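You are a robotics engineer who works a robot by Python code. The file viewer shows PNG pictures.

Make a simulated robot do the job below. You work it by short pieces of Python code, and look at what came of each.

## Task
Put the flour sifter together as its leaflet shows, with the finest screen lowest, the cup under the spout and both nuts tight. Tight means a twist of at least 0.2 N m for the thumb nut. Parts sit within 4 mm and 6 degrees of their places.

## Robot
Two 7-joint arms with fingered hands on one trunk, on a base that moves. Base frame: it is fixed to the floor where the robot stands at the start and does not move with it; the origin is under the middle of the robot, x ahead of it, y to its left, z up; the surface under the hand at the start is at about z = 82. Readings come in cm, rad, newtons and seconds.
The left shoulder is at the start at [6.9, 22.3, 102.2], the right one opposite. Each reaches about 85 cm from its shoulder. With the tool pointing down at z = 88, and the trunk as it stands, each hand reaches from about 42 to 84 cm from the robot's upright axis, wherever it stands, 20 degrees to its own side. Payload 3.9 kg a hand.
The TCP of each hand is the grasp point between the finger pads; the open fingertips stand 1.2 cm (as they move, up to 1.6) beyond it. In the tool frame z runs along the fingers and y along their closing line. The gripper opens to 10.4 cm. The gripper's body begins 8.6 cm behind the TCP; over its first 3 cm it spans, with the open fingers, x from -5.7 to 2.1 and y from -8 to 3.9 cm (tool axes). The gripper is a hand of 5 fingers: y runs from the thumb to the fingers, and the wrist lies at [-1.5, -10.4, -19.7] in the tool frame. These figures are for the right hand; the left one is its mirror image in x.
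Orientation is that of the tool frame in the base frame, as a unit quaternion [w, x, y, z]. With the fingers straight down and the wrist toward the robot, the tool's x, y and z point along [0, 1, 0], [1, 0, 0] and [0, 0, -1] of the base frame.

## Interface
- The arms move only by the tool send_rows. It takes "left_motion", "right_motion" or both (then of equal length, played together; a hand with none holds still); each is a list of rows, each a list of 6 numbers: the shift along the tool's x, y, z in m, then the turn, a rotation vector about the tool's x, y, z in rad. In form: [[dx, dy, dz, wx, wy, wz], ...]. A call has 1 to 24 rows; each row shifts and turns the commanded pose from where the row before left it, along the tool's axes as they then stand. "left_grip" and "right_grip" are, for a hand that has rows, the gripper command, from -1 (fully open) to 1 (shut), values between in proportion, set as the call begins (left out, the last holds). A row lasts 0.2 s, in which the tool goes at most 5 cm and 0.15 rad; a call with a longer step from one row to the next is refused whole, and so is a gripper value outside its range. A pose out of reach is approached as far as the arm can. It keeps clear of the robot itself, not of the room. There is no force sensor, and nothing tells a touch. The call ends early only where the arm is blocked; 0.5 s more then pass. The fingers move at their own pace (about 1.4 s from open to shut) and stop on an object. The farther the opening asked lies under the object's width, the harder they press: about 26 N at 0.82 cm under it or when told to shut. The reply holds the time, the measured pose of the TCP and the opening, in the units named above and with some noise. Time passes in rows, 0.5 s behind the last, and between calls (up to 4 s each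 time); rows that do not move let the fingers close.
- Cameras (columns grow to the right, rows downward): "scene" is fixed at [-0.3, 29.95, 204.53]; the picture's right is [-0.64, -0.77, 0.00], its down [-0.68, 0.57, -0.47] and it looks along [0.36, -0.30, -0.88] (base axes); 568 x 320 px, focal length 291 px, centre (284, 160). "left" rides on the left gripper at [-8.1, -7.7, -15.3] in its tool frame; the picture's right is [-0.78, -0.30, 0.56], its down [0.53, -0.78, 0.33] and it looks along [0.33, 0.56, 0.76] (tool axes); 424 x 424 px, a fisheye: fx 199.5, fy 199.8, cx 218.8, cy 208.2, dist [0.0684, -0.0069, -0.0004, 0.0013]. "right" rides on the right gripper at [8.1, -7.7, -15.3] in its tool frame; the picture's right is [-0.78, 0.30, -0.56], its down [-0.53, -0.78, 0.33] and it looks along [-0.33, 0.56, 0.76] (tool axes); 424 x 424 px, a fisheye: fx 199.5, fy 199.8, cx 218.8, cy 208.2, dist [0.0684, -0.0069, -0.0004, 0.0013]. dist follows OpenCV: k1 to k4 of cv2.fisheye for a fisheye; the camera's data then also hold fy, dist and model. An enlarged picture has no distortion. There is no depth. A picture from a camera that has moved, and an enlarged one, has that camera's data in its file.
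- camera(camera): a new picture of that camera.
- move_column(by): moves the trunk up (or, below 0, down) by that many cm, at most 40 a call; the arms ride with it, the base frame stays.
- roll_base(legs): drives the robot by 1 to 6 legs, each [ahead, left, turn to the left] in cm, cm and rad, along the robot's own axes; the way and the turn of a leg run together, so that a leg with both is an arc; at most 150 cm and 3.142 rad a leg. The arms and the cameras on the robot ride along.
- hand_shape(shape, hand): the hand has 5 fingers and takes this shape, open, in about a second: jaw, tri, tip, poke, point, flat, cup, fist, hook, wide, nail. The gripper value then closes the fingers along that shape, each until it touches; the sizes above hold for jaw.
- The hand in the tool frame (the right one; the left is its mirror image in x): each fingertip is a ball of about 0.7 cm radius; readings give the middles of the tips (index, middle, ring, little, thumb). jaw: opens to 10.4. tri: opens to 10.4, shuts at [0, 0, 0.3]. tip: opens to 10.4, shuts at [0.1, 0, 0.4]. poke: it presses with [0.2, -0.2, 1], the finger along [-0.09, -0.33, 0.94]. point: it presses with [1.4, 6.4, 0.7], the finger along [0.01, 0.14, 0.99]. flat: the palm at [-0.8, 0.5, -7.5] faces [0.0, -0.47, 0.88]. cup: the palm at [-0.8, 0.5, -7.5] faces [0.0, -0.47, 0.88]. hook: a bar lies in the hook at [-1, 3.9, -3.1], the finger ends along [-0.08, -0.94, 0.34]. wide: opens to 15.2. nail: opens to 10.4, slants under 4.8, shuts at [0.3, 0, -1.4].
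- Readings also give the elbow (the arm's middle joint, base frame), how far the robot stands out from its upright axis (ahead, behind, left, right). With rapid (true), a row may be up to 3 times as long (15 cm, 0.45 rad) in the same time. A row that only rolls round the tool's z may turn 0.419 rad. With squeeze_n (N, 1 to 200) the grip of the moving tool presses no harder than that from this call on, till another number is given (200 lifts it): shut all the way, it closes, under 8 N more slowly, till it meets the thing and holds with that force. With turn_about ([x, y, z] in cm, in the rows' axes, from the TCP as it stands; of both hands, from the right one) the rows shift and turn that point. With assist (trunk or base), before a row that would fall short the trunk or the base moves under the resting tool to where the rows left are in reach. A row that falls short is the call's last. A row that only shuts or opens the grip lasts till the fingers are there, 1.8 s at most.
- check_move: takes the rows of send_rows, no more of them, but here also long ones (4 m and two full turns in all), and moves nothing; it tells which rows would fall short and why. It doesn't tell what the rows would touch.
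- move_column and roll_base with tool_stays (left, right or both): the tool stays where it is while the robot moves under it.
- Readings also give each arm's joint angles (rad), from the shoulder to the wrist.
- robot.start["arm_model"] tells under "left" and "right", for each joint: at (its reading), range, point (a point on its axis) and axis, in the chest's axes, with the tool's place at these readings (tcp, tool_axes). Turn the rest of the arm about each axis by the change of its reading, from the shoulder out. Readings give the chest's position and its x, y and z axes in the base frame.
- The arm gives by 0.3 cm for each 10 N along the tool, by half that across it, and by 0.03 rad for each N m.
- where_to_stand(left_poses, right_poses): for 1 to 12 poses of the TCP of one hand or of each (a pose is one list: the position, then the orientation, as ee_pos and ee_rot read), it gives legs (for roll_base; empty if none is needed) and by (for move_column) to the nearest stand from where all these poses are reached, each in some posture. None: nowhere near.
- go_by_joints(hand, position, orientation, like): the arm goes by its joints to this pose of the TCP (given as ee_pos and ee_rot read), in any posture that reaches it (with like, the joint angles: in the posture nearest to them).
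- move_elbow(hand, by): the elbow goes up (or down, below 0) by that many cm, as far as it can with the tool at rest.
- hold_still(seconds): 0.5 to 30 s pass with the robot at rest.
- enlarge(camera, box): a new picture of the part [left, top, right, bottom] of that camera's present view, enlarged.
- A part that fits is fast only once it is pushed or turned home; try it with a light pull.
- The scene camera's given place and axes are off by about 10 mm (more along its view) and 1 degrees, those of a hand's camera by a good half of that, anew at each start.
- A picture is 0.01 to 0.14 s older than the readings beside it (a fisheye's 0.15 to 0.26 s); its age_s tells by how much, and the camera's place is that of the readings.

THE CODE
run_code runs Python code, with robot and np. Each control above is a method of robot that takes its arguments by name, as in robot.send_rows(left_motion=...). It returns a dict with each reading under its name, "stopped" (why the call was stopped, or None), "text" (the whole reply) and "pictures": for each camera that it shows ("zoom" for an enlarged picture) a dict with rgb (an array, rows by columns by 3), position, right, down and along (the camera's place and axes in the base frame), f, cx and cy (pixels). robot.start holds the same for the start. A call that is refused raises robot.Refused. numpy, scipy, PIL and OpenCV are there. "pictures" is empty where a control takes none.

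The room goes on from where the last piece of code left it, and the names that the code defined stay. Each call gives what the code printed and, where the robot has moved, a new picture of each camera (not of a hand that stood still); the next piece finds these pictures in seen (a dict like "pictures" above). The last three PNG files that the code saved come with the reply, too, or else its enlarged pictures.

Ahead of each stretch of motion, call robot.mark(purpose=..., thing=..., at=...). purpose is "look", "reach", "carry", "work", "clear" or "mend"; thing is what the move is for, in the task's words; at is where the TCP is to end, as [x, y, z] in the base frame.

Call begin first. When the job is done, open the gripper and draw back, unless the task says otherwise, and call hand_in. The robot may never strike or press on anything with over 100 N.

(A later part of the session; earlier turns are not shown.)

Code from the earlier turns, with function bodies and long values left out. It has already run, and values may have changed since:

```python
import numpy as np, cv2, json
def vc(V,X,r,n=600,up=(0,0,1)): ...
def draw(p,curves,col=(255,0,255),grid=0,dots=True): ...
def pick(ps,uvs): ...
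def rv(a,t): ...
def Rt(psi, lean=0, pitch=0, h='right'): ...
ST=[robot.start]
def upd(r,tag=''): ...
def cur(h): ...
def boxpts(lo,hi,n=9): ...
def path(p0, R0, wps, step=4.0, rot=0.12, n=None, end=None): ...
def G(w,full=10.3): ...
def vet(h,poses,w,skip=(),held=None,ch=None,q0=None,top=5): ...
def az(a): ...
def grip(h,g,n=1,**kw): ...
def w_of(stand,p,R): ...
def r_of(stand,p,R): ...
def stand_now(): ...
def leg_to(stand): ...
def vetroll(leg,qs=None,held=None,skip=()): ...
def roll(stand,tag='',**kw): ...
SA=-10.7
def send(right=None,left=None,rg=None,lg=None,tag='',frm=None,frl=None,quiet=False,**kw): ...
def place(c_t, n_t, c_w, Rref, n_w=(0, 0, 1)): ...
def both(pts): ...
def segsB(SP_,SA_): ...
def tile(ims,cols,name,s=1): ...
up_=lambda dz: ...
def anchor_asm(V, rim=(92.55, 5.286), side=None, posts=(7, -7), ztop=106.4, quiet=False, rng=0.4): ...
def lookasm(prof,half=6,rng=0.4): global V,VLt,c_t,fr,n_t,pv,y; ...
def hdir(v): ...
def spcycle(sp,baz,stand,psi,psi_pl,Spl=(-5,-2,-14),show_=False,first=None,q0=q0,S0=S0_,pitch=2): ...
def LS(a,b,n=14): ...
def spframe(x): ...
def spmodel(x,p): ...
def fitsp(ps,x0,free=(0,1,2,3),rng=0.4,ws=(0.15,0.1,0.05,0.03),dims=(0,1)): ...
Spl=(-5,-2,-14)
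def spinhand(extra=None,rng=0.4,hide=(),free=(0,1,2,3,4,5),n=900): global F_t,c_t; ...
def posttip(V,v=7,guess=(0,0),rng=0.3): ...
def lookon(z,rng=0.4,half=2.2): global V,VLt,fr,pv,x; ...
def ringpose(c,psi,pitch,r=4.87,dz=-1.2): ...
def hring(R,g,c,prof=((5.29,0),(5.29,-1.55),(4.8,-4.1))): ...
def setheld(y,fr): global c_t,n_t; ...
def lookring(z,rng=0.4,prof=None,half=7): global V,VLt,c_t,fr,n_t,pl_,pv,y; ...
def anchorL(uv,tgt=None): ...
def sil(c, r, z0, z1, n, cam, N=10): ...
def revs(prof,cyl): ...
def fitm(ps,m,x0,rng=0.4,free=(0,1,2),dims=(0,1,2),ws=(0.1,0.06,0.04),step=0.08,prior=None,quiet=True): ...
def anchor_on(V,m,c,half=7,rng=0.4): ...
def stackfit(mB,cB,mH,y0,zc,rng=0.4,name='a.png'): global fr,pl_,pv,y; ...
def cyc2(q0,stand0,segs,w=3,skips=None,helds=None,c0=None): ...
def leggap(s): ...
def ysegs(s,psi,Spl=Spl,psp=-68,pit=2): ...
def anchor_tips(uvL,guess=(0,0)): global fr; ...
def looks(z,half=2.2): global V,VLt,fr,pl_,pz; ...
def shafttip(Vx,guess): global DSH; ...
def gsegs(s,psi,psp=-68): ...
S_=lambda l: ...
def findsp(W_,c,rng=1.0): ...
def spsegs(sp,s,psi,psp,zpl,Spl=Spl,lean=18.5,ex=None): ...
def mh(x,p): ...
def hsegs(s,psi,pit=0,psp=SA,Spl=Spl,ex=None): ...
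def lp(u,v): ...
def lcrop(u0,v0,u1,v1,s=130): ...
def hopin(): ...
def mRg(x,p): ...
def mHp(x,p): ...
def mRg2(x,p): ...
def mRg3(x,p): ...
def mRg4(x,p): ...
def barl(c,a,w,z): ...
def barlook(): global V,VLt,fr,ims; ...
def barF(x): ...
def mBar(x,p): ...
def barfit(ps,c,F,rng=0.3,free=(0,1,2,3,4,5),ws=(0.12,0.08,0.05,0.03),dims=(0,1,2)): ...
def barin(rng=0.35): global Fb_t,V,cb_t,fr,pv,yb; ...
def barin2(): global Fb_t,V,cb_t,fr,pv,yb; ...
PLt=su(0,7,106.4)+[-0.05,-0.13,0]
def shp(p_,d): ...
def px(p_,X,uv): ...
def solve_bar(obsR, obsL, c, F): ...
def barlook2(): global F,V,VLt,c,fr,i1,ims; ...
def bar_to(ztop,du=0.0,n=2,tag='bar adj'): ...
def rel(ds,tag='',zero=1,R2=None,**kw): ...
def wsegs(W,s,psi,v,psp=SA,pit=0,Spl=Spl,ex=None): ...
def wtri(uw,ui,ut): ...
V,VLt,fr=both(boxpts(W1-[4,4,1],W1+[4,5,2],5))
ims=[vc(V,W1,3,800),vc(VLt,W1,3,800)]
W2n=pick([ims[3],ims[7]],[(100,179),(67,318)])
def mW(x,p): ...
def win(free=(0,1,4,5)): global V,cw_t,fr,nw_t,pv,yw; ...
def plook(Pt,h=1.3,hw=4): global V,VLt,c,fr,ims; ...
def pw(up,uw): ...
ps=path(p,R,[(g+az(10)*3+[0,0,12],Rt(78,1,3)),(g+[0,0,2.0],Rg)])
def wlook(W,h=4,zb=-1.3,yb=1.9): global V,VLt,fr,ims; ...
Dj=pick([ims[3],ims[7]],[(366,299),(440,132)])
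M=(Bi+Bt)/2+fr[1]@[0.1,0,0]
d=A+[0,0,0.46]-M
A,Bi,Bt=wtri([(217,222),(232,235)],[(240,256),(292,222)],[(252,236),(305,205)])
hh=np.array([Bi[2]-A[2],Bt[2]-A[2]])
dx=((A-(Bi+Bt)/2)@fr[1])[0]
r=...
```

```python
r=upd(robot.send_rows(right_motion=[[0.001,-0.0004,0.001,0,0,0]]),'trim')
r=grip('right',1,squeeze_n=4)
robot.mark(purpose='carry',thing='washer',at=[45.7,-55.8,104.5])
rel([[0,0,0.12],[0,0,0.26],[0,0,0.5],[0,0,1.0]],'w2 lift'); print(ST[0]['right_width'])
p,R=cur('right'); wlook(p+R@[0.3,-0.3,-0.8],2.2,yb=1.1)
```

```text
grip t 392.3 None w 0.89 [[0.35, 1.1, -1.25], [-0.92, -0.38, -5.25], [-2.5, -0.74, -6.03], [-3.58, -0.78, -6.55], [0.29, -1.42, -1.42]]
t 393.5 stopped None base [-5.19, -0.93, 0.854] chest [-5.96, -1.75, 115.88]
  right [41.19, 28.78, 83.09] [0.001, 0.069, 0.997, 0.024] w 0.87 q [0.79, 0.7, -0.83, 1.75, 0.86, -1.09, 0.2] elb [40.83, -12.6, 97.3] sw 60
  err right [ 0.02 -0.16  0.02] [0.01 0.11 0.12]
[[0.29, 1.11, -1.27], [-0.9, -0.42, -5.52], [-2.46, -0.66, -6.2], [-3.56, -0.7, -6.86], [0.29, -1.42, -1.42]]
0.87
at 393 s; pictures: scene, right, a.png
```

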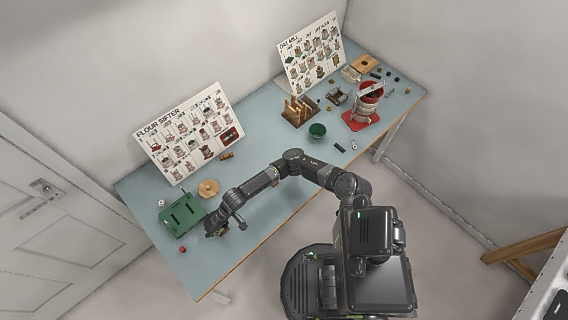

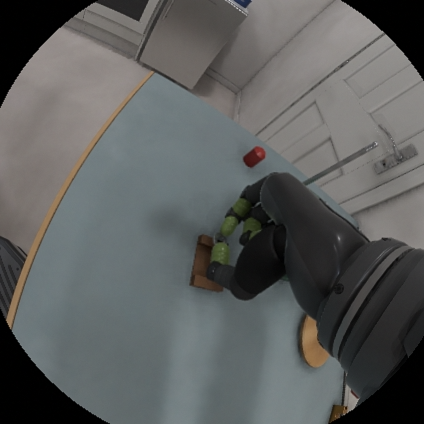

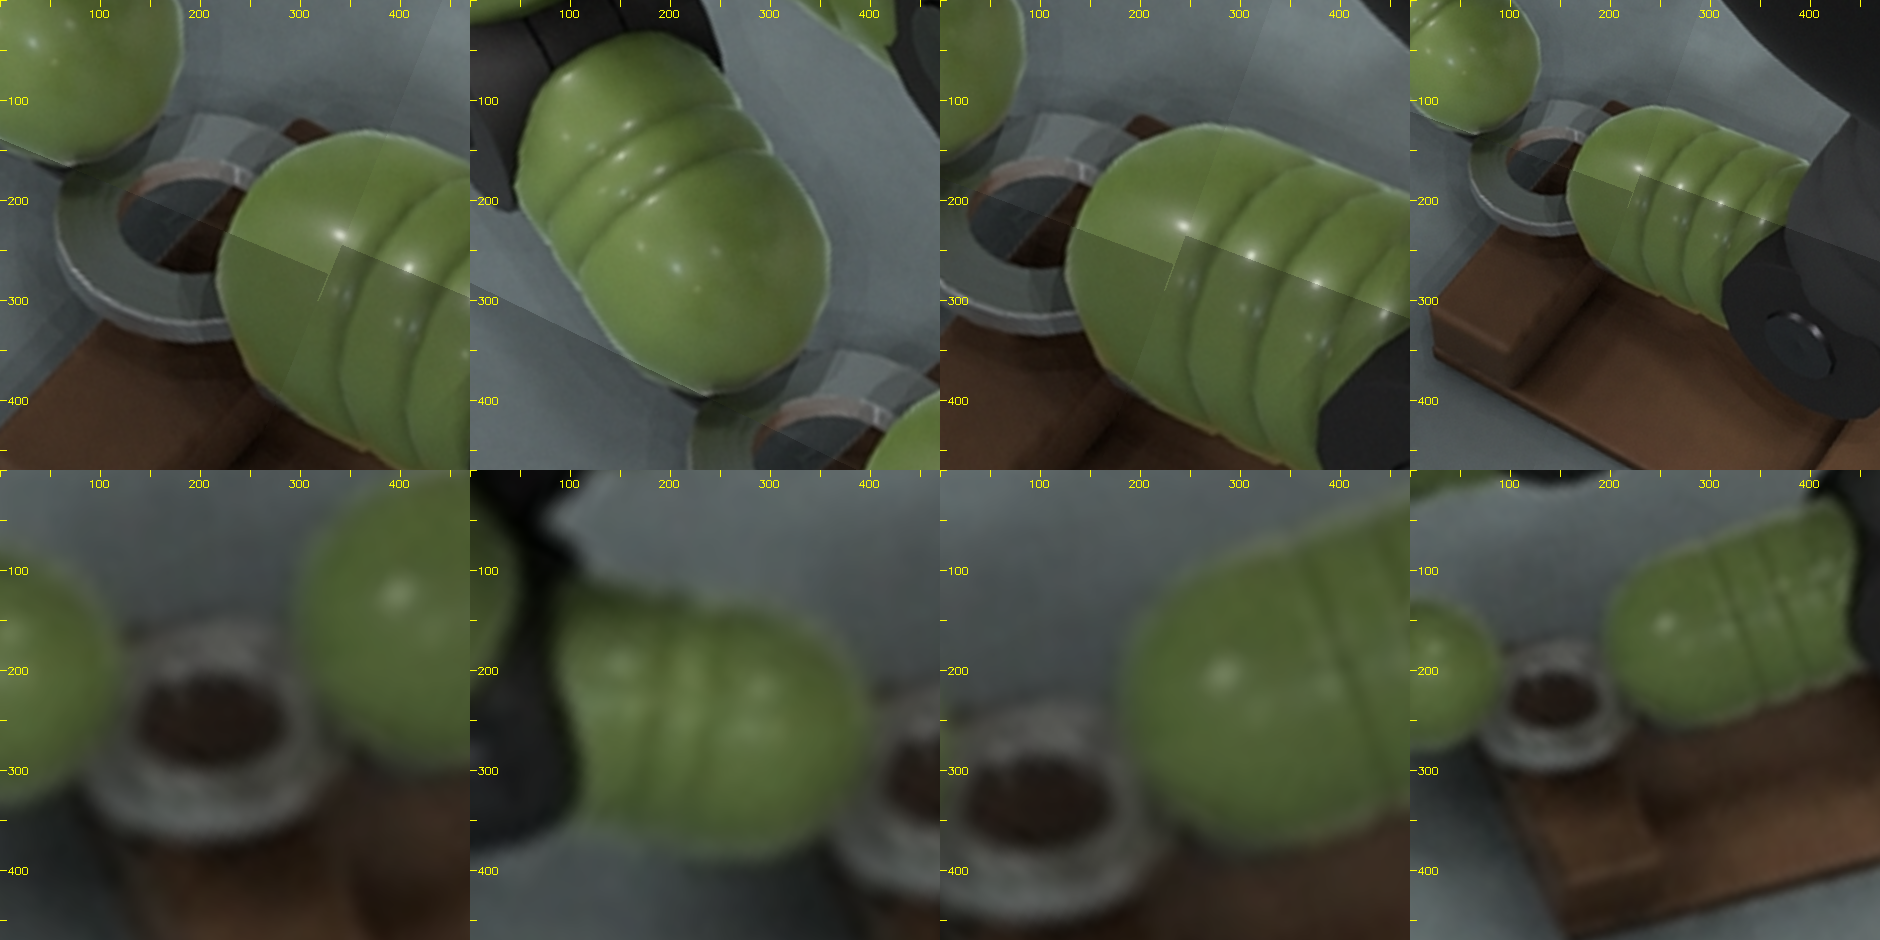

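```python
A=pick([ims[0],ims[4]],[(194,217),(208,243)]); cw_t=(A-fr[0])@fr[1]; nw_t=fr[1].T@[0,0,1.]; print(cw_t)
i0=win(); rel([[0,0,0.3],[0,0,0.65],[0,0,1.0]],'w2 lift2'); i1=win(); print(ST[0]['right_width']); tile([i0,i1],2,'a.png')
```

```text
[40.73 28.68 83.99] [0.01 0.01]
[ 0.43955434 -0.28956554 -0.93227894]
fit [ 4.0757e+01  2.8646e+01  8.3989e+01  0.0000e+00  6.4000e-02 -7.0000e-03] med 0.006 inl 1.0
washer in tool [ 0.4  -0.32 -0.93] [-0.066  0.049 -0.997]
t 394.4 stopped None base [-5.19, -0.93, 0.854] chest [-5.96, -1.75, 115.88]
  right [41.09, 28.82, 84.07] [0.002, 0.068, 0.997, 0.022] w 0.87 q [0.8, 0.7, -0.83, 1.77, 0.87, -1.11, 0.21] elb [40.48, -12.61, 97.86] sw 59
  err right [-0.1   0.04 -0.02] [-0.24 -0.1   0.11]
[[0.29, 1.11, -1.27], [-0.9, -0.42, -5.52], [-2.46, -0.66, -6.2], [-3.56, -0.7, -6.86], [0.29, -1.42, -1.42]]
fit [ 4.0672e+01  2.8600e+01  8.4879e+01  0.0000e+00  9.0000e-02 -2.4000e-02] med 0.006 inl 1.0
washer in tool [ 0.4  -0.29 -0.93] [-0.094  0.034 -0.995]
0.87
at 394 s; pictures: scene, right, a.png
```

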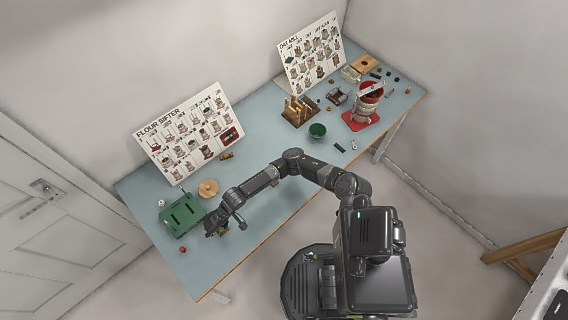

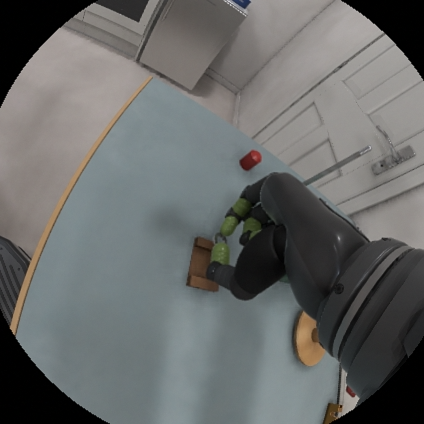

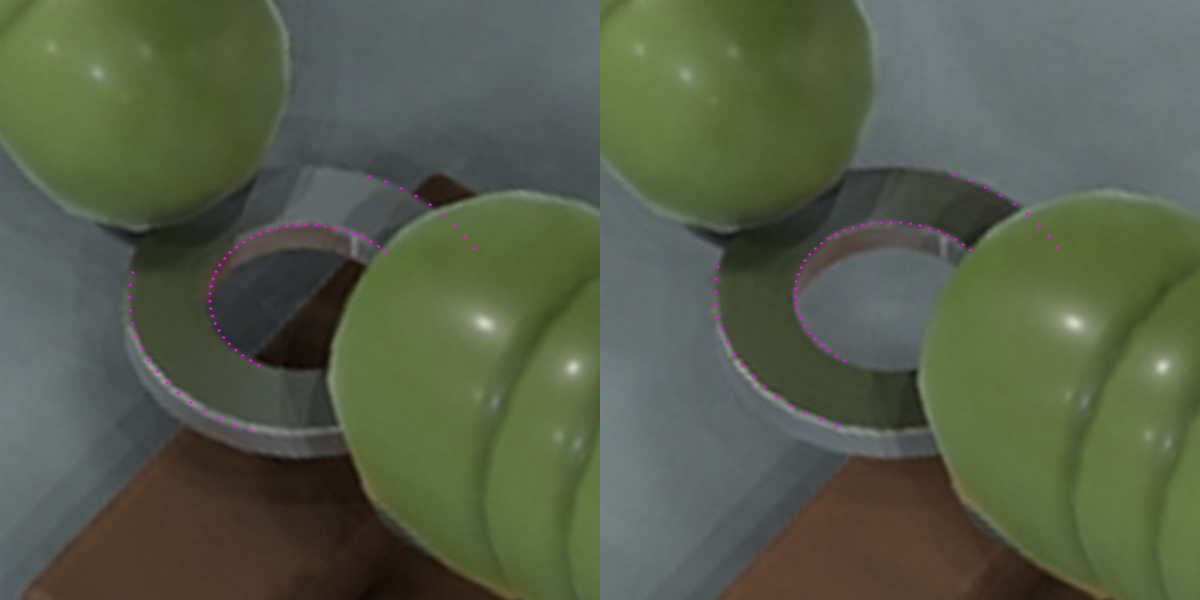

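```python
p,R=cur('right'); S=stand_now()
Rpl=Rt(SA,0,3); pp,Rp=place(cw_t,nw_t,PLt+[-0.5,1,4.0],Rpl)
pe,Re=w_of(S,*r_of(Spl,pp,Rp)); print(np.round(pe,1))
ps=path(p,R,[(p+[0,0,4],R),(p+az(0)*5+[0,0,16],Rt(74,0,3)),(pe,Re)],step=3.5); q=vet('right',ps,1,skip=('table',)); vetroll(leg_to(Spl),{'right':q})
r=send(right=ps,tag='w2 up'); print(r['right_fingertips']); i1=win()
if r['right_width']>0.4:
    r=roll(Spl,'w2 to sifter'); i1=win(); plook(PLt)
```

```text
[ 65.2  19.7 109.5]
  rows 14 margin 0.45 (row 10 j6) dq 0.08 q [1.39, 0.81, -0.69, 1.29, 0.95, -1.53, 0.12] sw 50 elb [46.0, -11.0, 112.0] [(6.3, 'oatbase', 'little', 0), (10.3, 'oatp1', 'index', 9), (10.8, 'oatp2', 'little', 3), (11.7, 'knob', 'index', 0), (12.8, 'disc', 'little', 0)]
  roll [-0.15, -1.13, -1.1] chest gap 11.0 [(2.1, 'postL', 'right', 'index', 15), (3.9, 'bar', 'right', 'index', 15), (4.9, 'hopper', 'right', 'index', 15), (6.0, 'shaft', 'right', 'little', 15)]
t 398.5 stopped None base [-5.19, -0.93, 0.854] chest [-5.96, -1.78, 115.59]
  right [65.13, 19.77, 109.45] [0.053, 0.324, 0.945, 0.001] w 0.87 q [1.41, 0.82, -0.71, 1.3, 0.95, -1.54, 0.14] elb [45.87, -11.26, 112.22] sw 51
  err right [-0.12  0.09 -0.07] [-0.11 -0.32 -0.22]
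[[0.4, 0.99, -1.32], [-0.9, -0.42, -5.52], [-2.48, -0.6, -6.38], [-3.56, -0.7, -6.86], [0.29, -1.42, -1.42]]
fit [6.4695e+01 1.9630e+01 1.1054e+02 0.0000e+00 2.0000e-02 6.5000e-02] med 0.004 inl 1.0
washer in tool [ 0.39 -0.29 -0.93] [-0.079  0.101 -0.992]
t 401.6 stopped None base [-5.31, -2.18, -0.262] chest [-6.12, -1.45, 115.63]
  stand [ -5.31  -2.18 -15.01] right [44.57, -55.84, 109.39] w 0.86
fit [ 4.43670e+01 -5.52330e+01  1.10505e+02  0.00000e+00  6.40000e-02
  9.00000e-03] med 0.002 inl 0.98
washer in tool [ 0.47 -0.39 -0.94] [-0.076  0.093 -0.993]
at 402 s; pictures: scene, right, left, a.png
```

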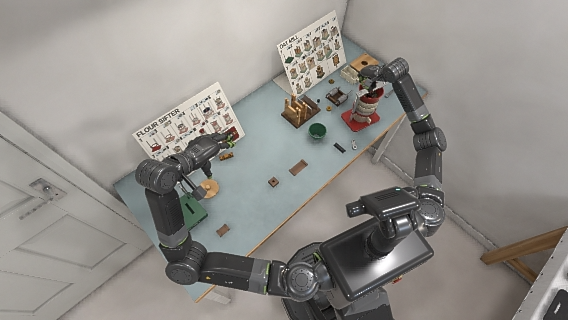

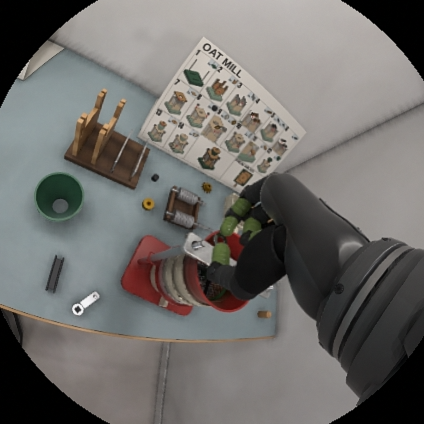

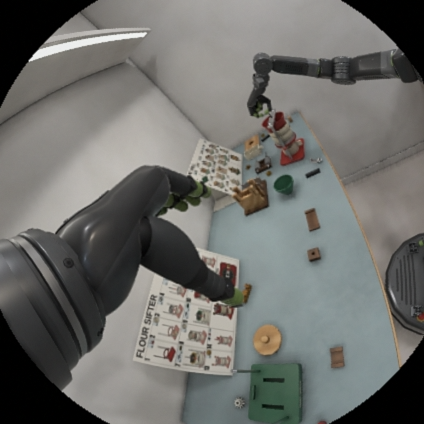

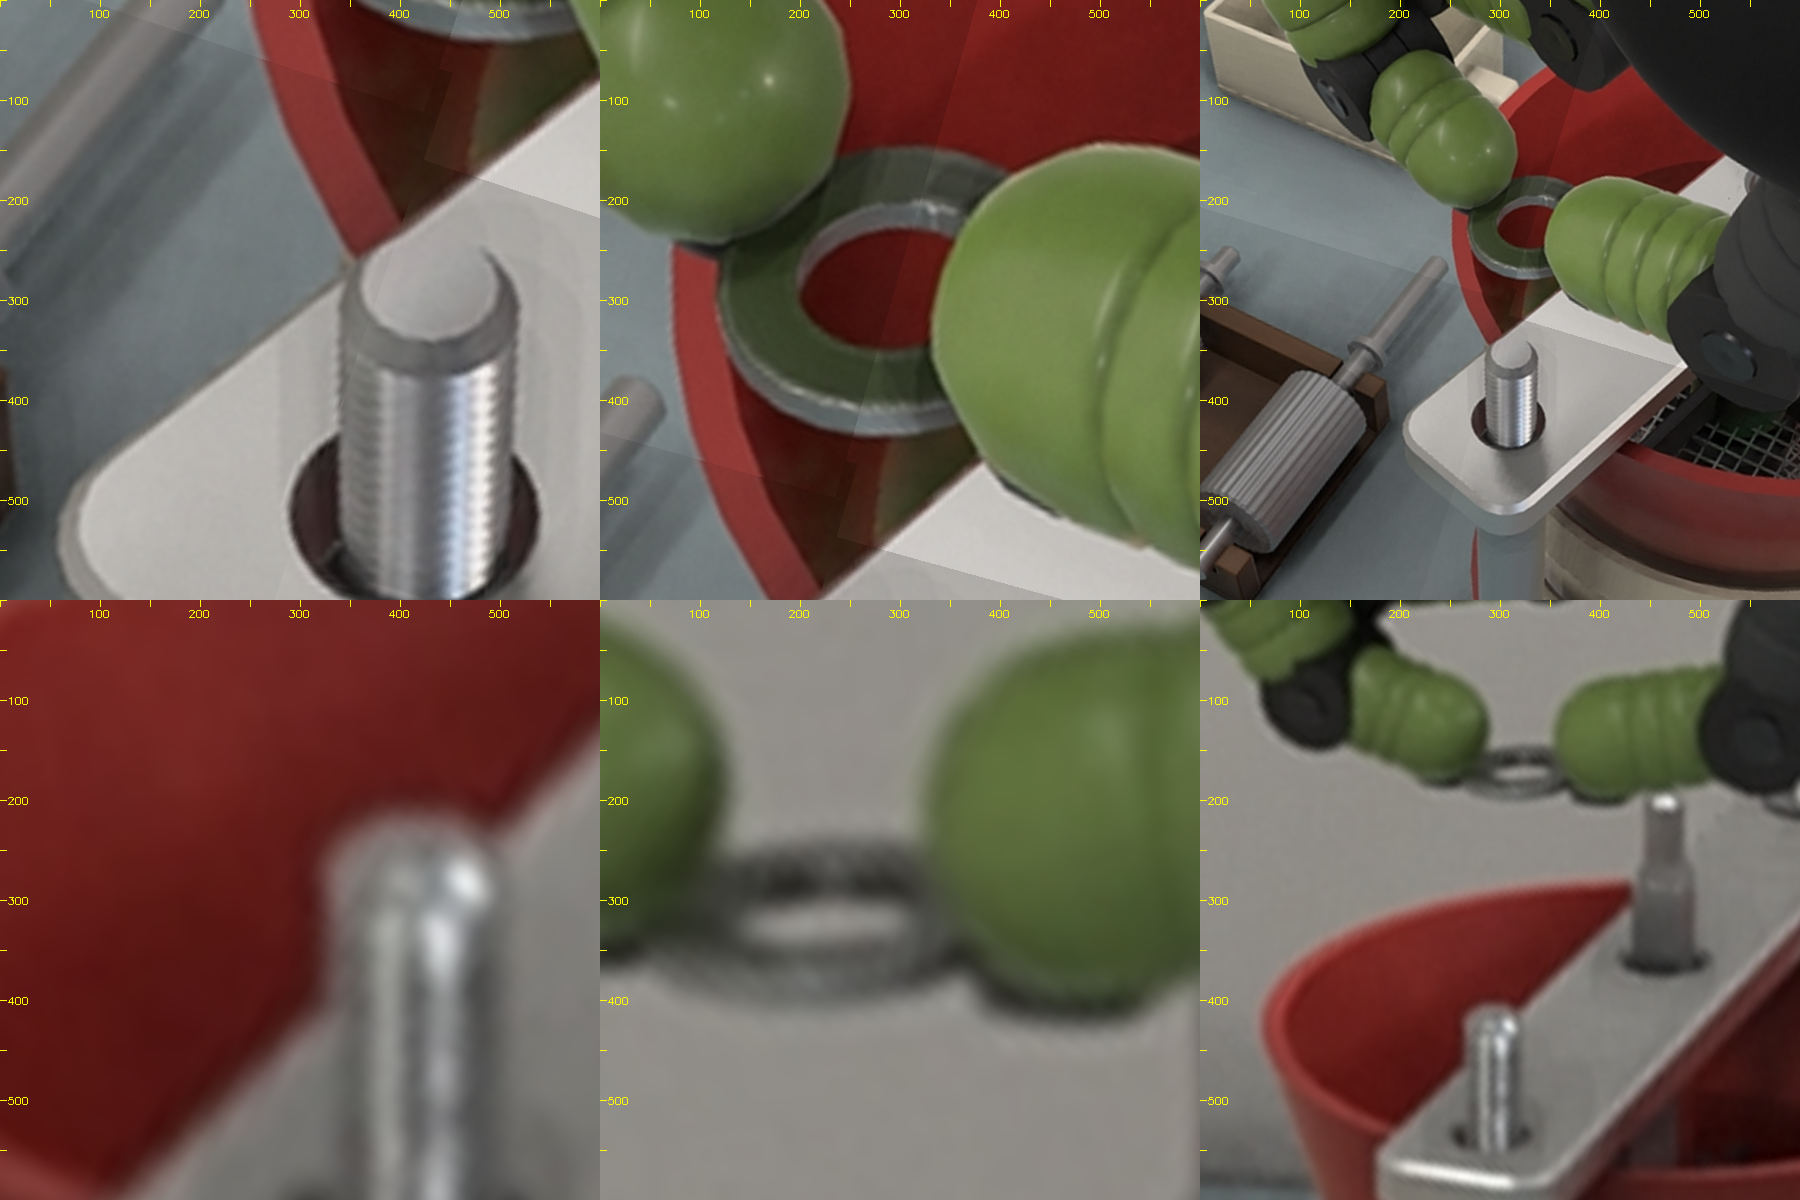

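```python
T,Wc=pw([(430,288),(415,235)],[(298,276),(228,305)])
p,R=fr; cw_t=(Wc-p)@R; R2=rv(az(SA),np.radians(5))@R; print(R2[:,0])
pe=T+[0,0,0.55]-R2@cw_t
ps=path(p,R,[(pe+[0,0,1.2],R2),(pe,R2)],n=5); ps+=ps[-1:]*2; vet('right',ps,1,skip=('postL','bar'))
r=send(right=ps,frm=fr,tag='w2 over tip'); plook(T,1.3,2.5)
```

```text
[ 45.18 -56.03 106.63] [0.03 0.03]
[ 44.64 -55.53 110.31] [0.1 0.1]
washer - tip [-0.54  0.49  3.68] in tool [ 0.26 -0.07 -0.72]
[ 0.20285841  0.97914847 -0.01080508]
  rows 7 margin 0.48 (row 0 j6) dq 0.03 q [1.34, 0.82, -0.67, 1.24, 1.01, -1.46, 0.11] sw 51 elb [8.0, -52.0, 111.0] [(1.9, 'hopper', 'index', 4), (2.4, 'shaft', 'little', 4), (6.3, 'ring1', 'index', 4), (6.6, 'sp1', 'index', 4), (8.4, 'postR', 'little', 4)]
t 403.6 stopped None base [-5.32, -2.18, -0.262] chest [-6.14, -1.4, 115.63]
  right [45.26, -56.18, 106.33] [0.015, 0.774, 0.633, 0.005] w 0.85 q [1.34, 0.82, -0.67, 1.25, 1.01, -1.46, 0.12] elb [7.85, -52.39, 110.89] sw 51
  err right [ 0.04  0.13 -0.14] [-0.01  0.08  0.25]
at 404 s; pictures: scene, right, a.png
```

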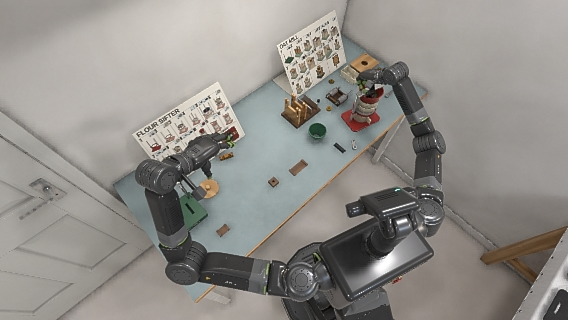

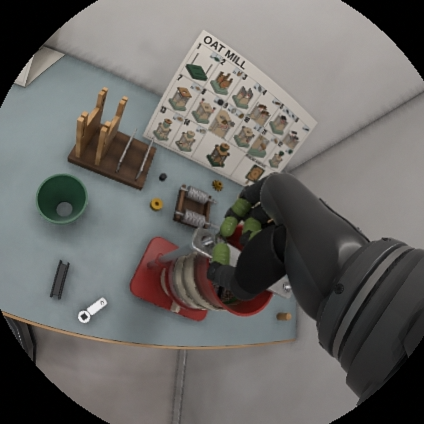

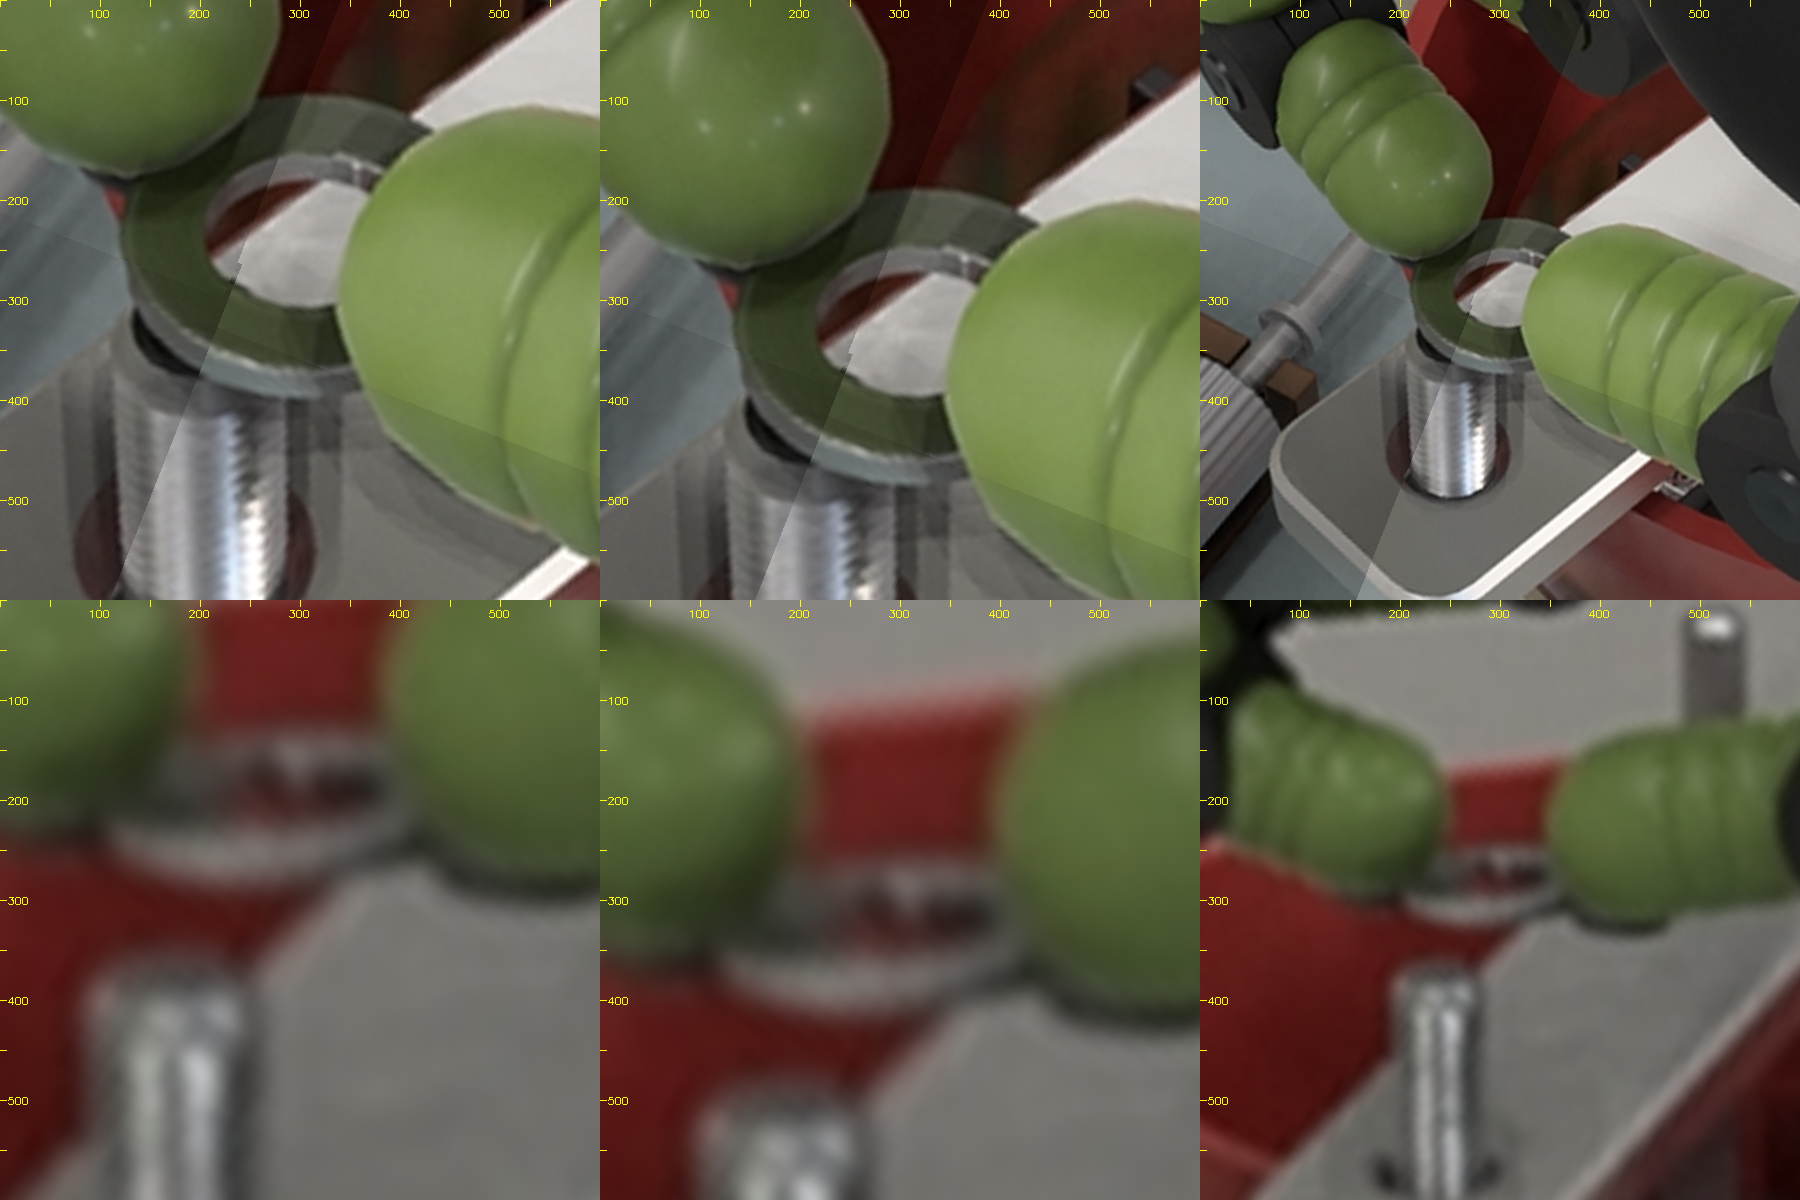

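```python
T,Wc=pw([(202,322),(172,370)],[(316,320),(297,316)])
d=T+[0,0,0.3]-Wc
rel([d*[0.6,0.6,0.3],d*[1,1,0.75],d],'w2 align',zero=2); plook(T,1.3,2.5)
```

```text
[ 45.67 -55.91 106.3 ] [0.06 0.06]
[ 45.21 -56.06 107.12] [0.04 0.04]
washer - tip [-0.47 -0.16  0.83] in tool [ 0.22 -0.09 -0.61]
t 404.7 stopped None base [-5.32, -2.18, -0.262] chest [-6.15, -1.41, 115.63]
  right [45.59, -56.12, 105.94] [0.015, 0.774, 0.633, 0.005] w 0.85 q [1.33, 0.81, -0.67, 1.25, 1.0, -1.45, 0.12] elb [8.44, -52.0, 110.22] sw 51
  err right [-0.14 -0.1   0.14] [0. 0. 0.]
[[0.4, 1.04, -1.35], [-0.9, -0.42, -5.52], [-2.48, -0.6, -6.38], [-3.56, -0.7, -6.86], [0.29, -1.42, -1.42]]
at 405 s; pictures: scene, right, a.png
```

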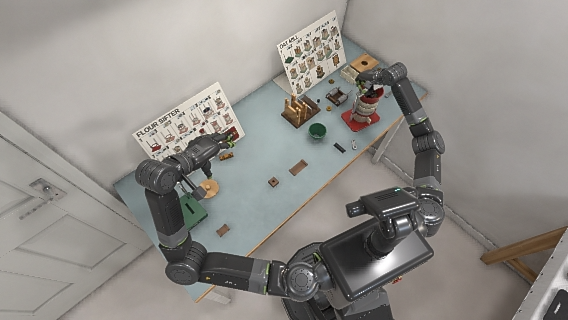

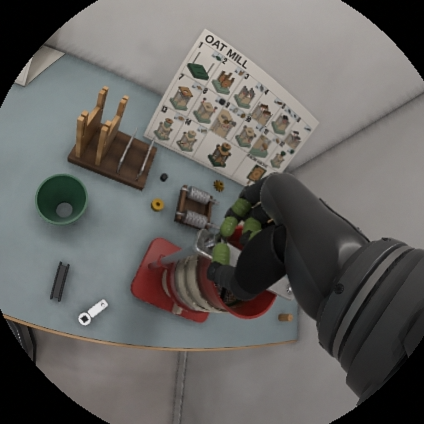

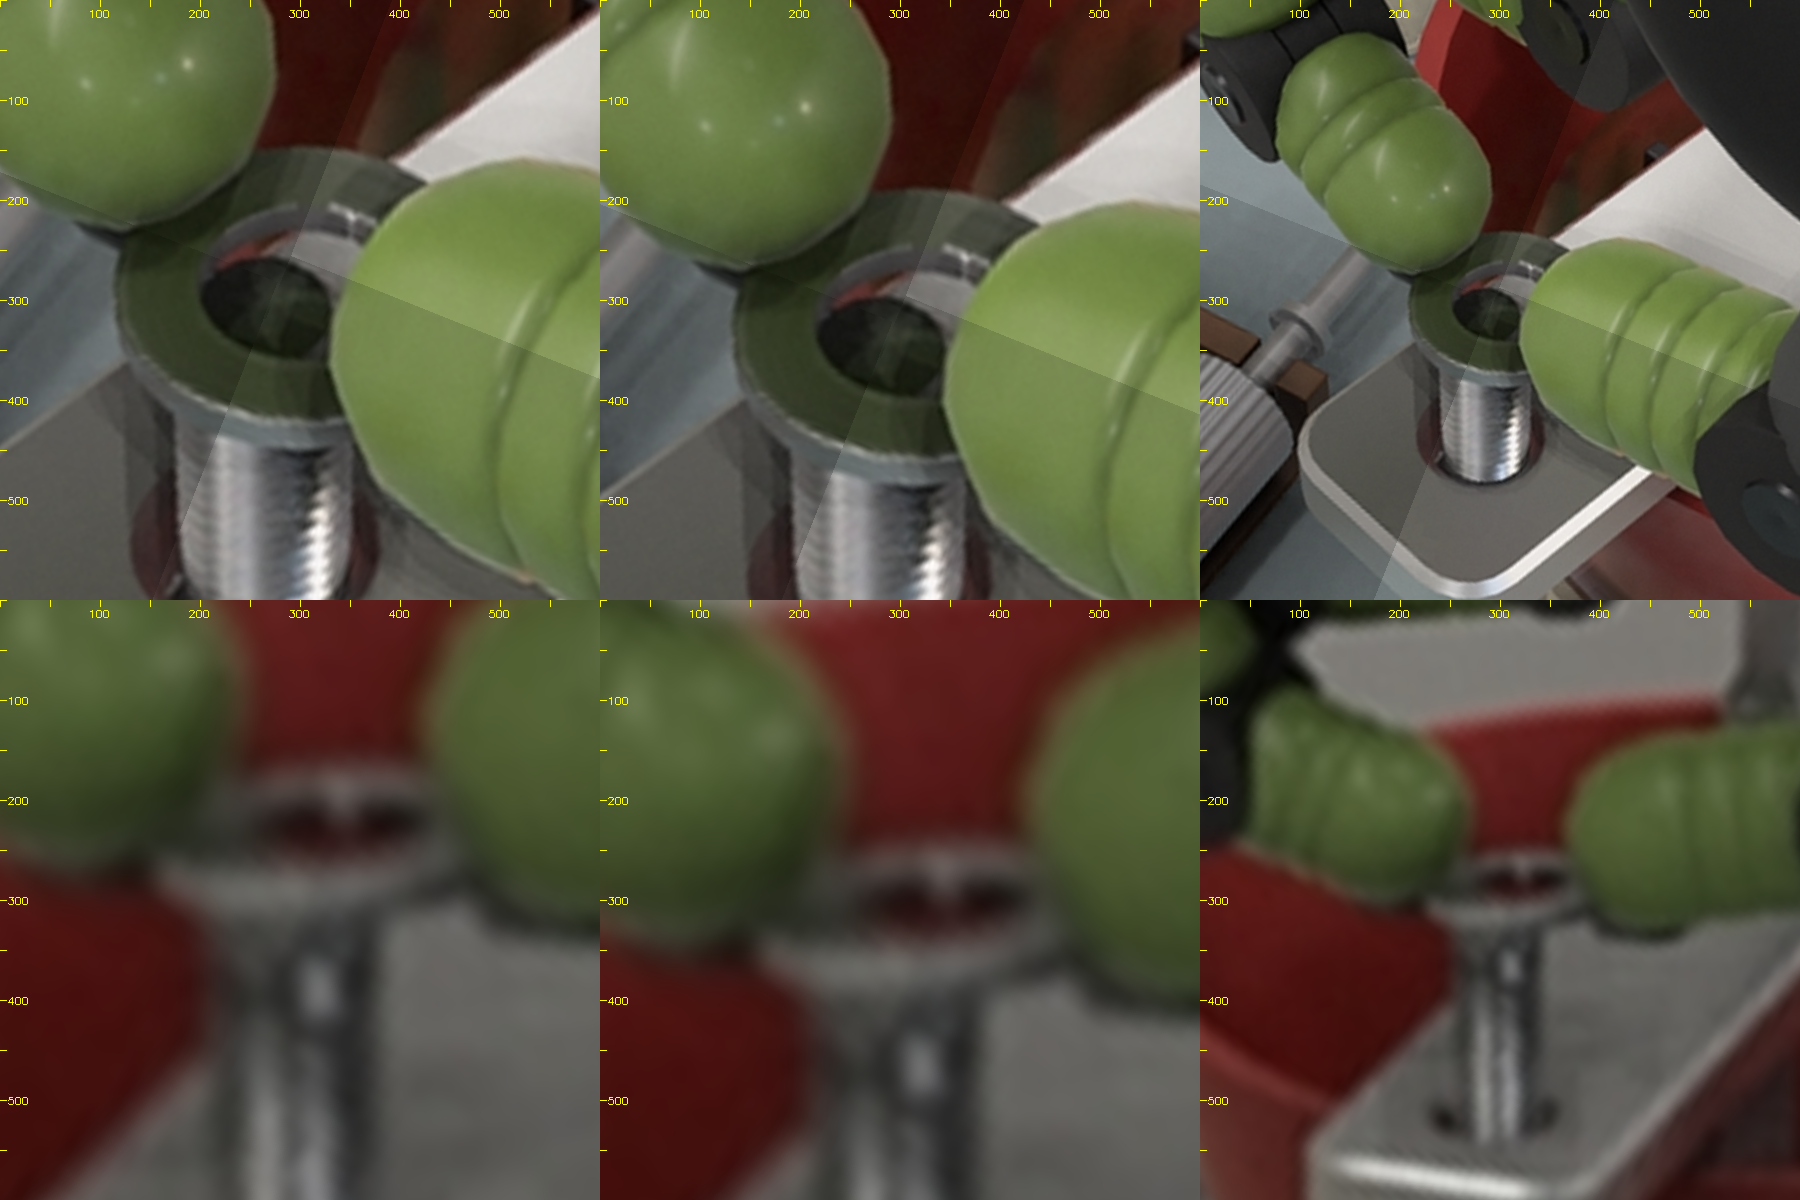

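```python
T,Wc=pw([(265,307),(295,297)],[(316,320),(330,298)])
d=T-Wc; e_=np.r_[d[:2],0]
rel([e_+[0,0,-0.03],e_+[0,0,d[2]*0.6],e_+[0,0,d[2]-0.1],e_+[0,0,d[2]-0.32]],'w2 thread',zero=2); plook(T,1.3,2.5)
```

```text
[ 45.69 -55.71 106.4 ] [0.03 0.03]
[ 45.52 -55.7  106.76] [0. 0.]
washer - tip [-0.17  0.01  0.36] in tool [ 0.31 -0.23 -0.78]
t 406.0 stopped None base [-5.32, -2.18, -0.262] chest [-6.14, -1.41, 115.63]
  right [45.58, -56.05, 105.21] [0.015, 0.774, 0.633, 0.005] w 0.85 q [1.32, 0.81, -0.67, 1.25, 1.0, -1.44, 0.12] elb [8.01, -52.2, 110.09] sw 51
  err right [-0.18  0.08 -0.05] [0. 0. 0.]
[[0.4, 1.04, -1.35], [-0.9, -0.42, -5.52], [-2.48, -0.6, -6.38], [-3.56, -0.7, -6.86], [0.29, -1.42, -1.42]]
at 406 s; pictures: scene, right, a.png
```

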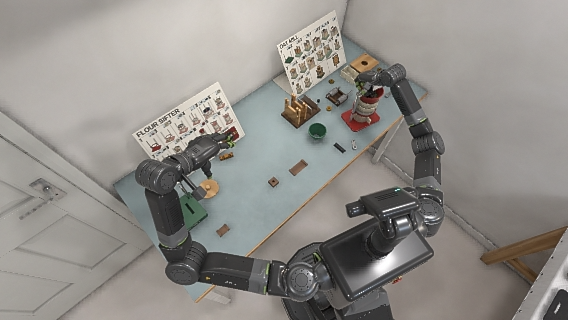

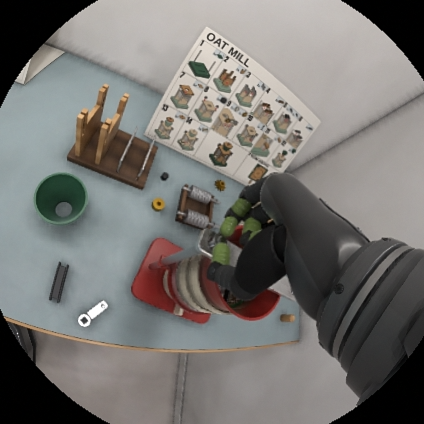

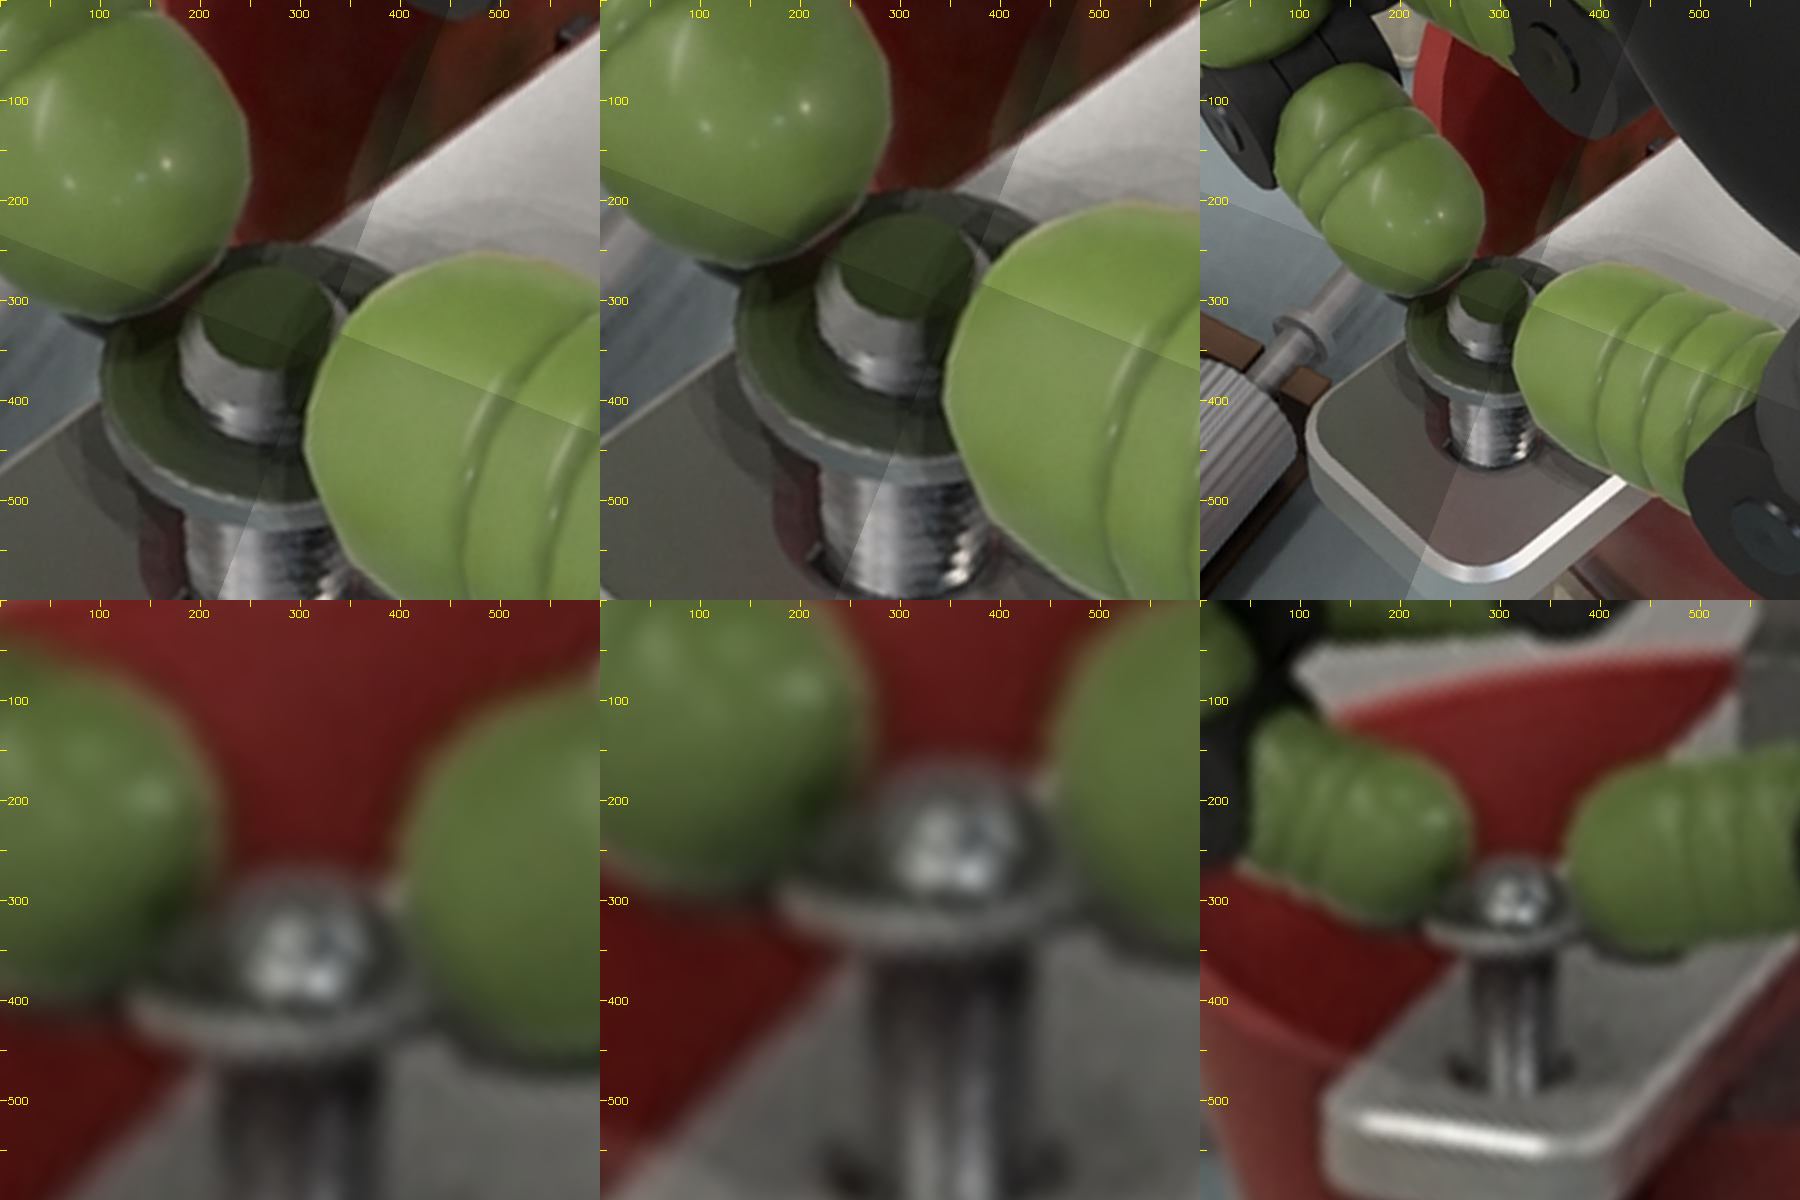

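```python
rel([[0,0,-0.3],[0,0,-0.62],[0,0,-0.88]],'w2 slide',zero=0)
robot.mark(purpose='clear',thing='washer',at=[48,-54,110])
r=grip('right',G(2.7)); plook(T-[0,0,1.5],1.3,2.5)
```

```text
t 406.9 stopped None base [-5.32, -2.18, -0.262] chest [-6.26, -1.43, 115.79]
  right [45.66, -56.04, 104.32] [0.015, 0.774, 0.633, 0.005] w 0.85 q [1.3, 0.82, -0.67, 1.25, 1.0, -1.42, 0.12] elb [7.93, -52.05, 109.69] sw 51
  err right [ 0.08  0.01 -0.01] [0. 0. 0.]
[[0.4, 1.04, -1.35], [-0.9, -0.42, -5.52], [-2.48, -0.6, -6.38], [-3.56, -0.7, -6.86], [0.29, -1.42, -1.42]]
grip t 408.5 None w 2.65 [[0.31, 2.0, -1.35], [-0.9, -0.46, -4.65], [-2.56, -0.68, -5.78], [-3.69, -0.77, -6.14], [0.34, -2.19, -1.51]]
at 408 s; pictures: scene, right, a.png
```

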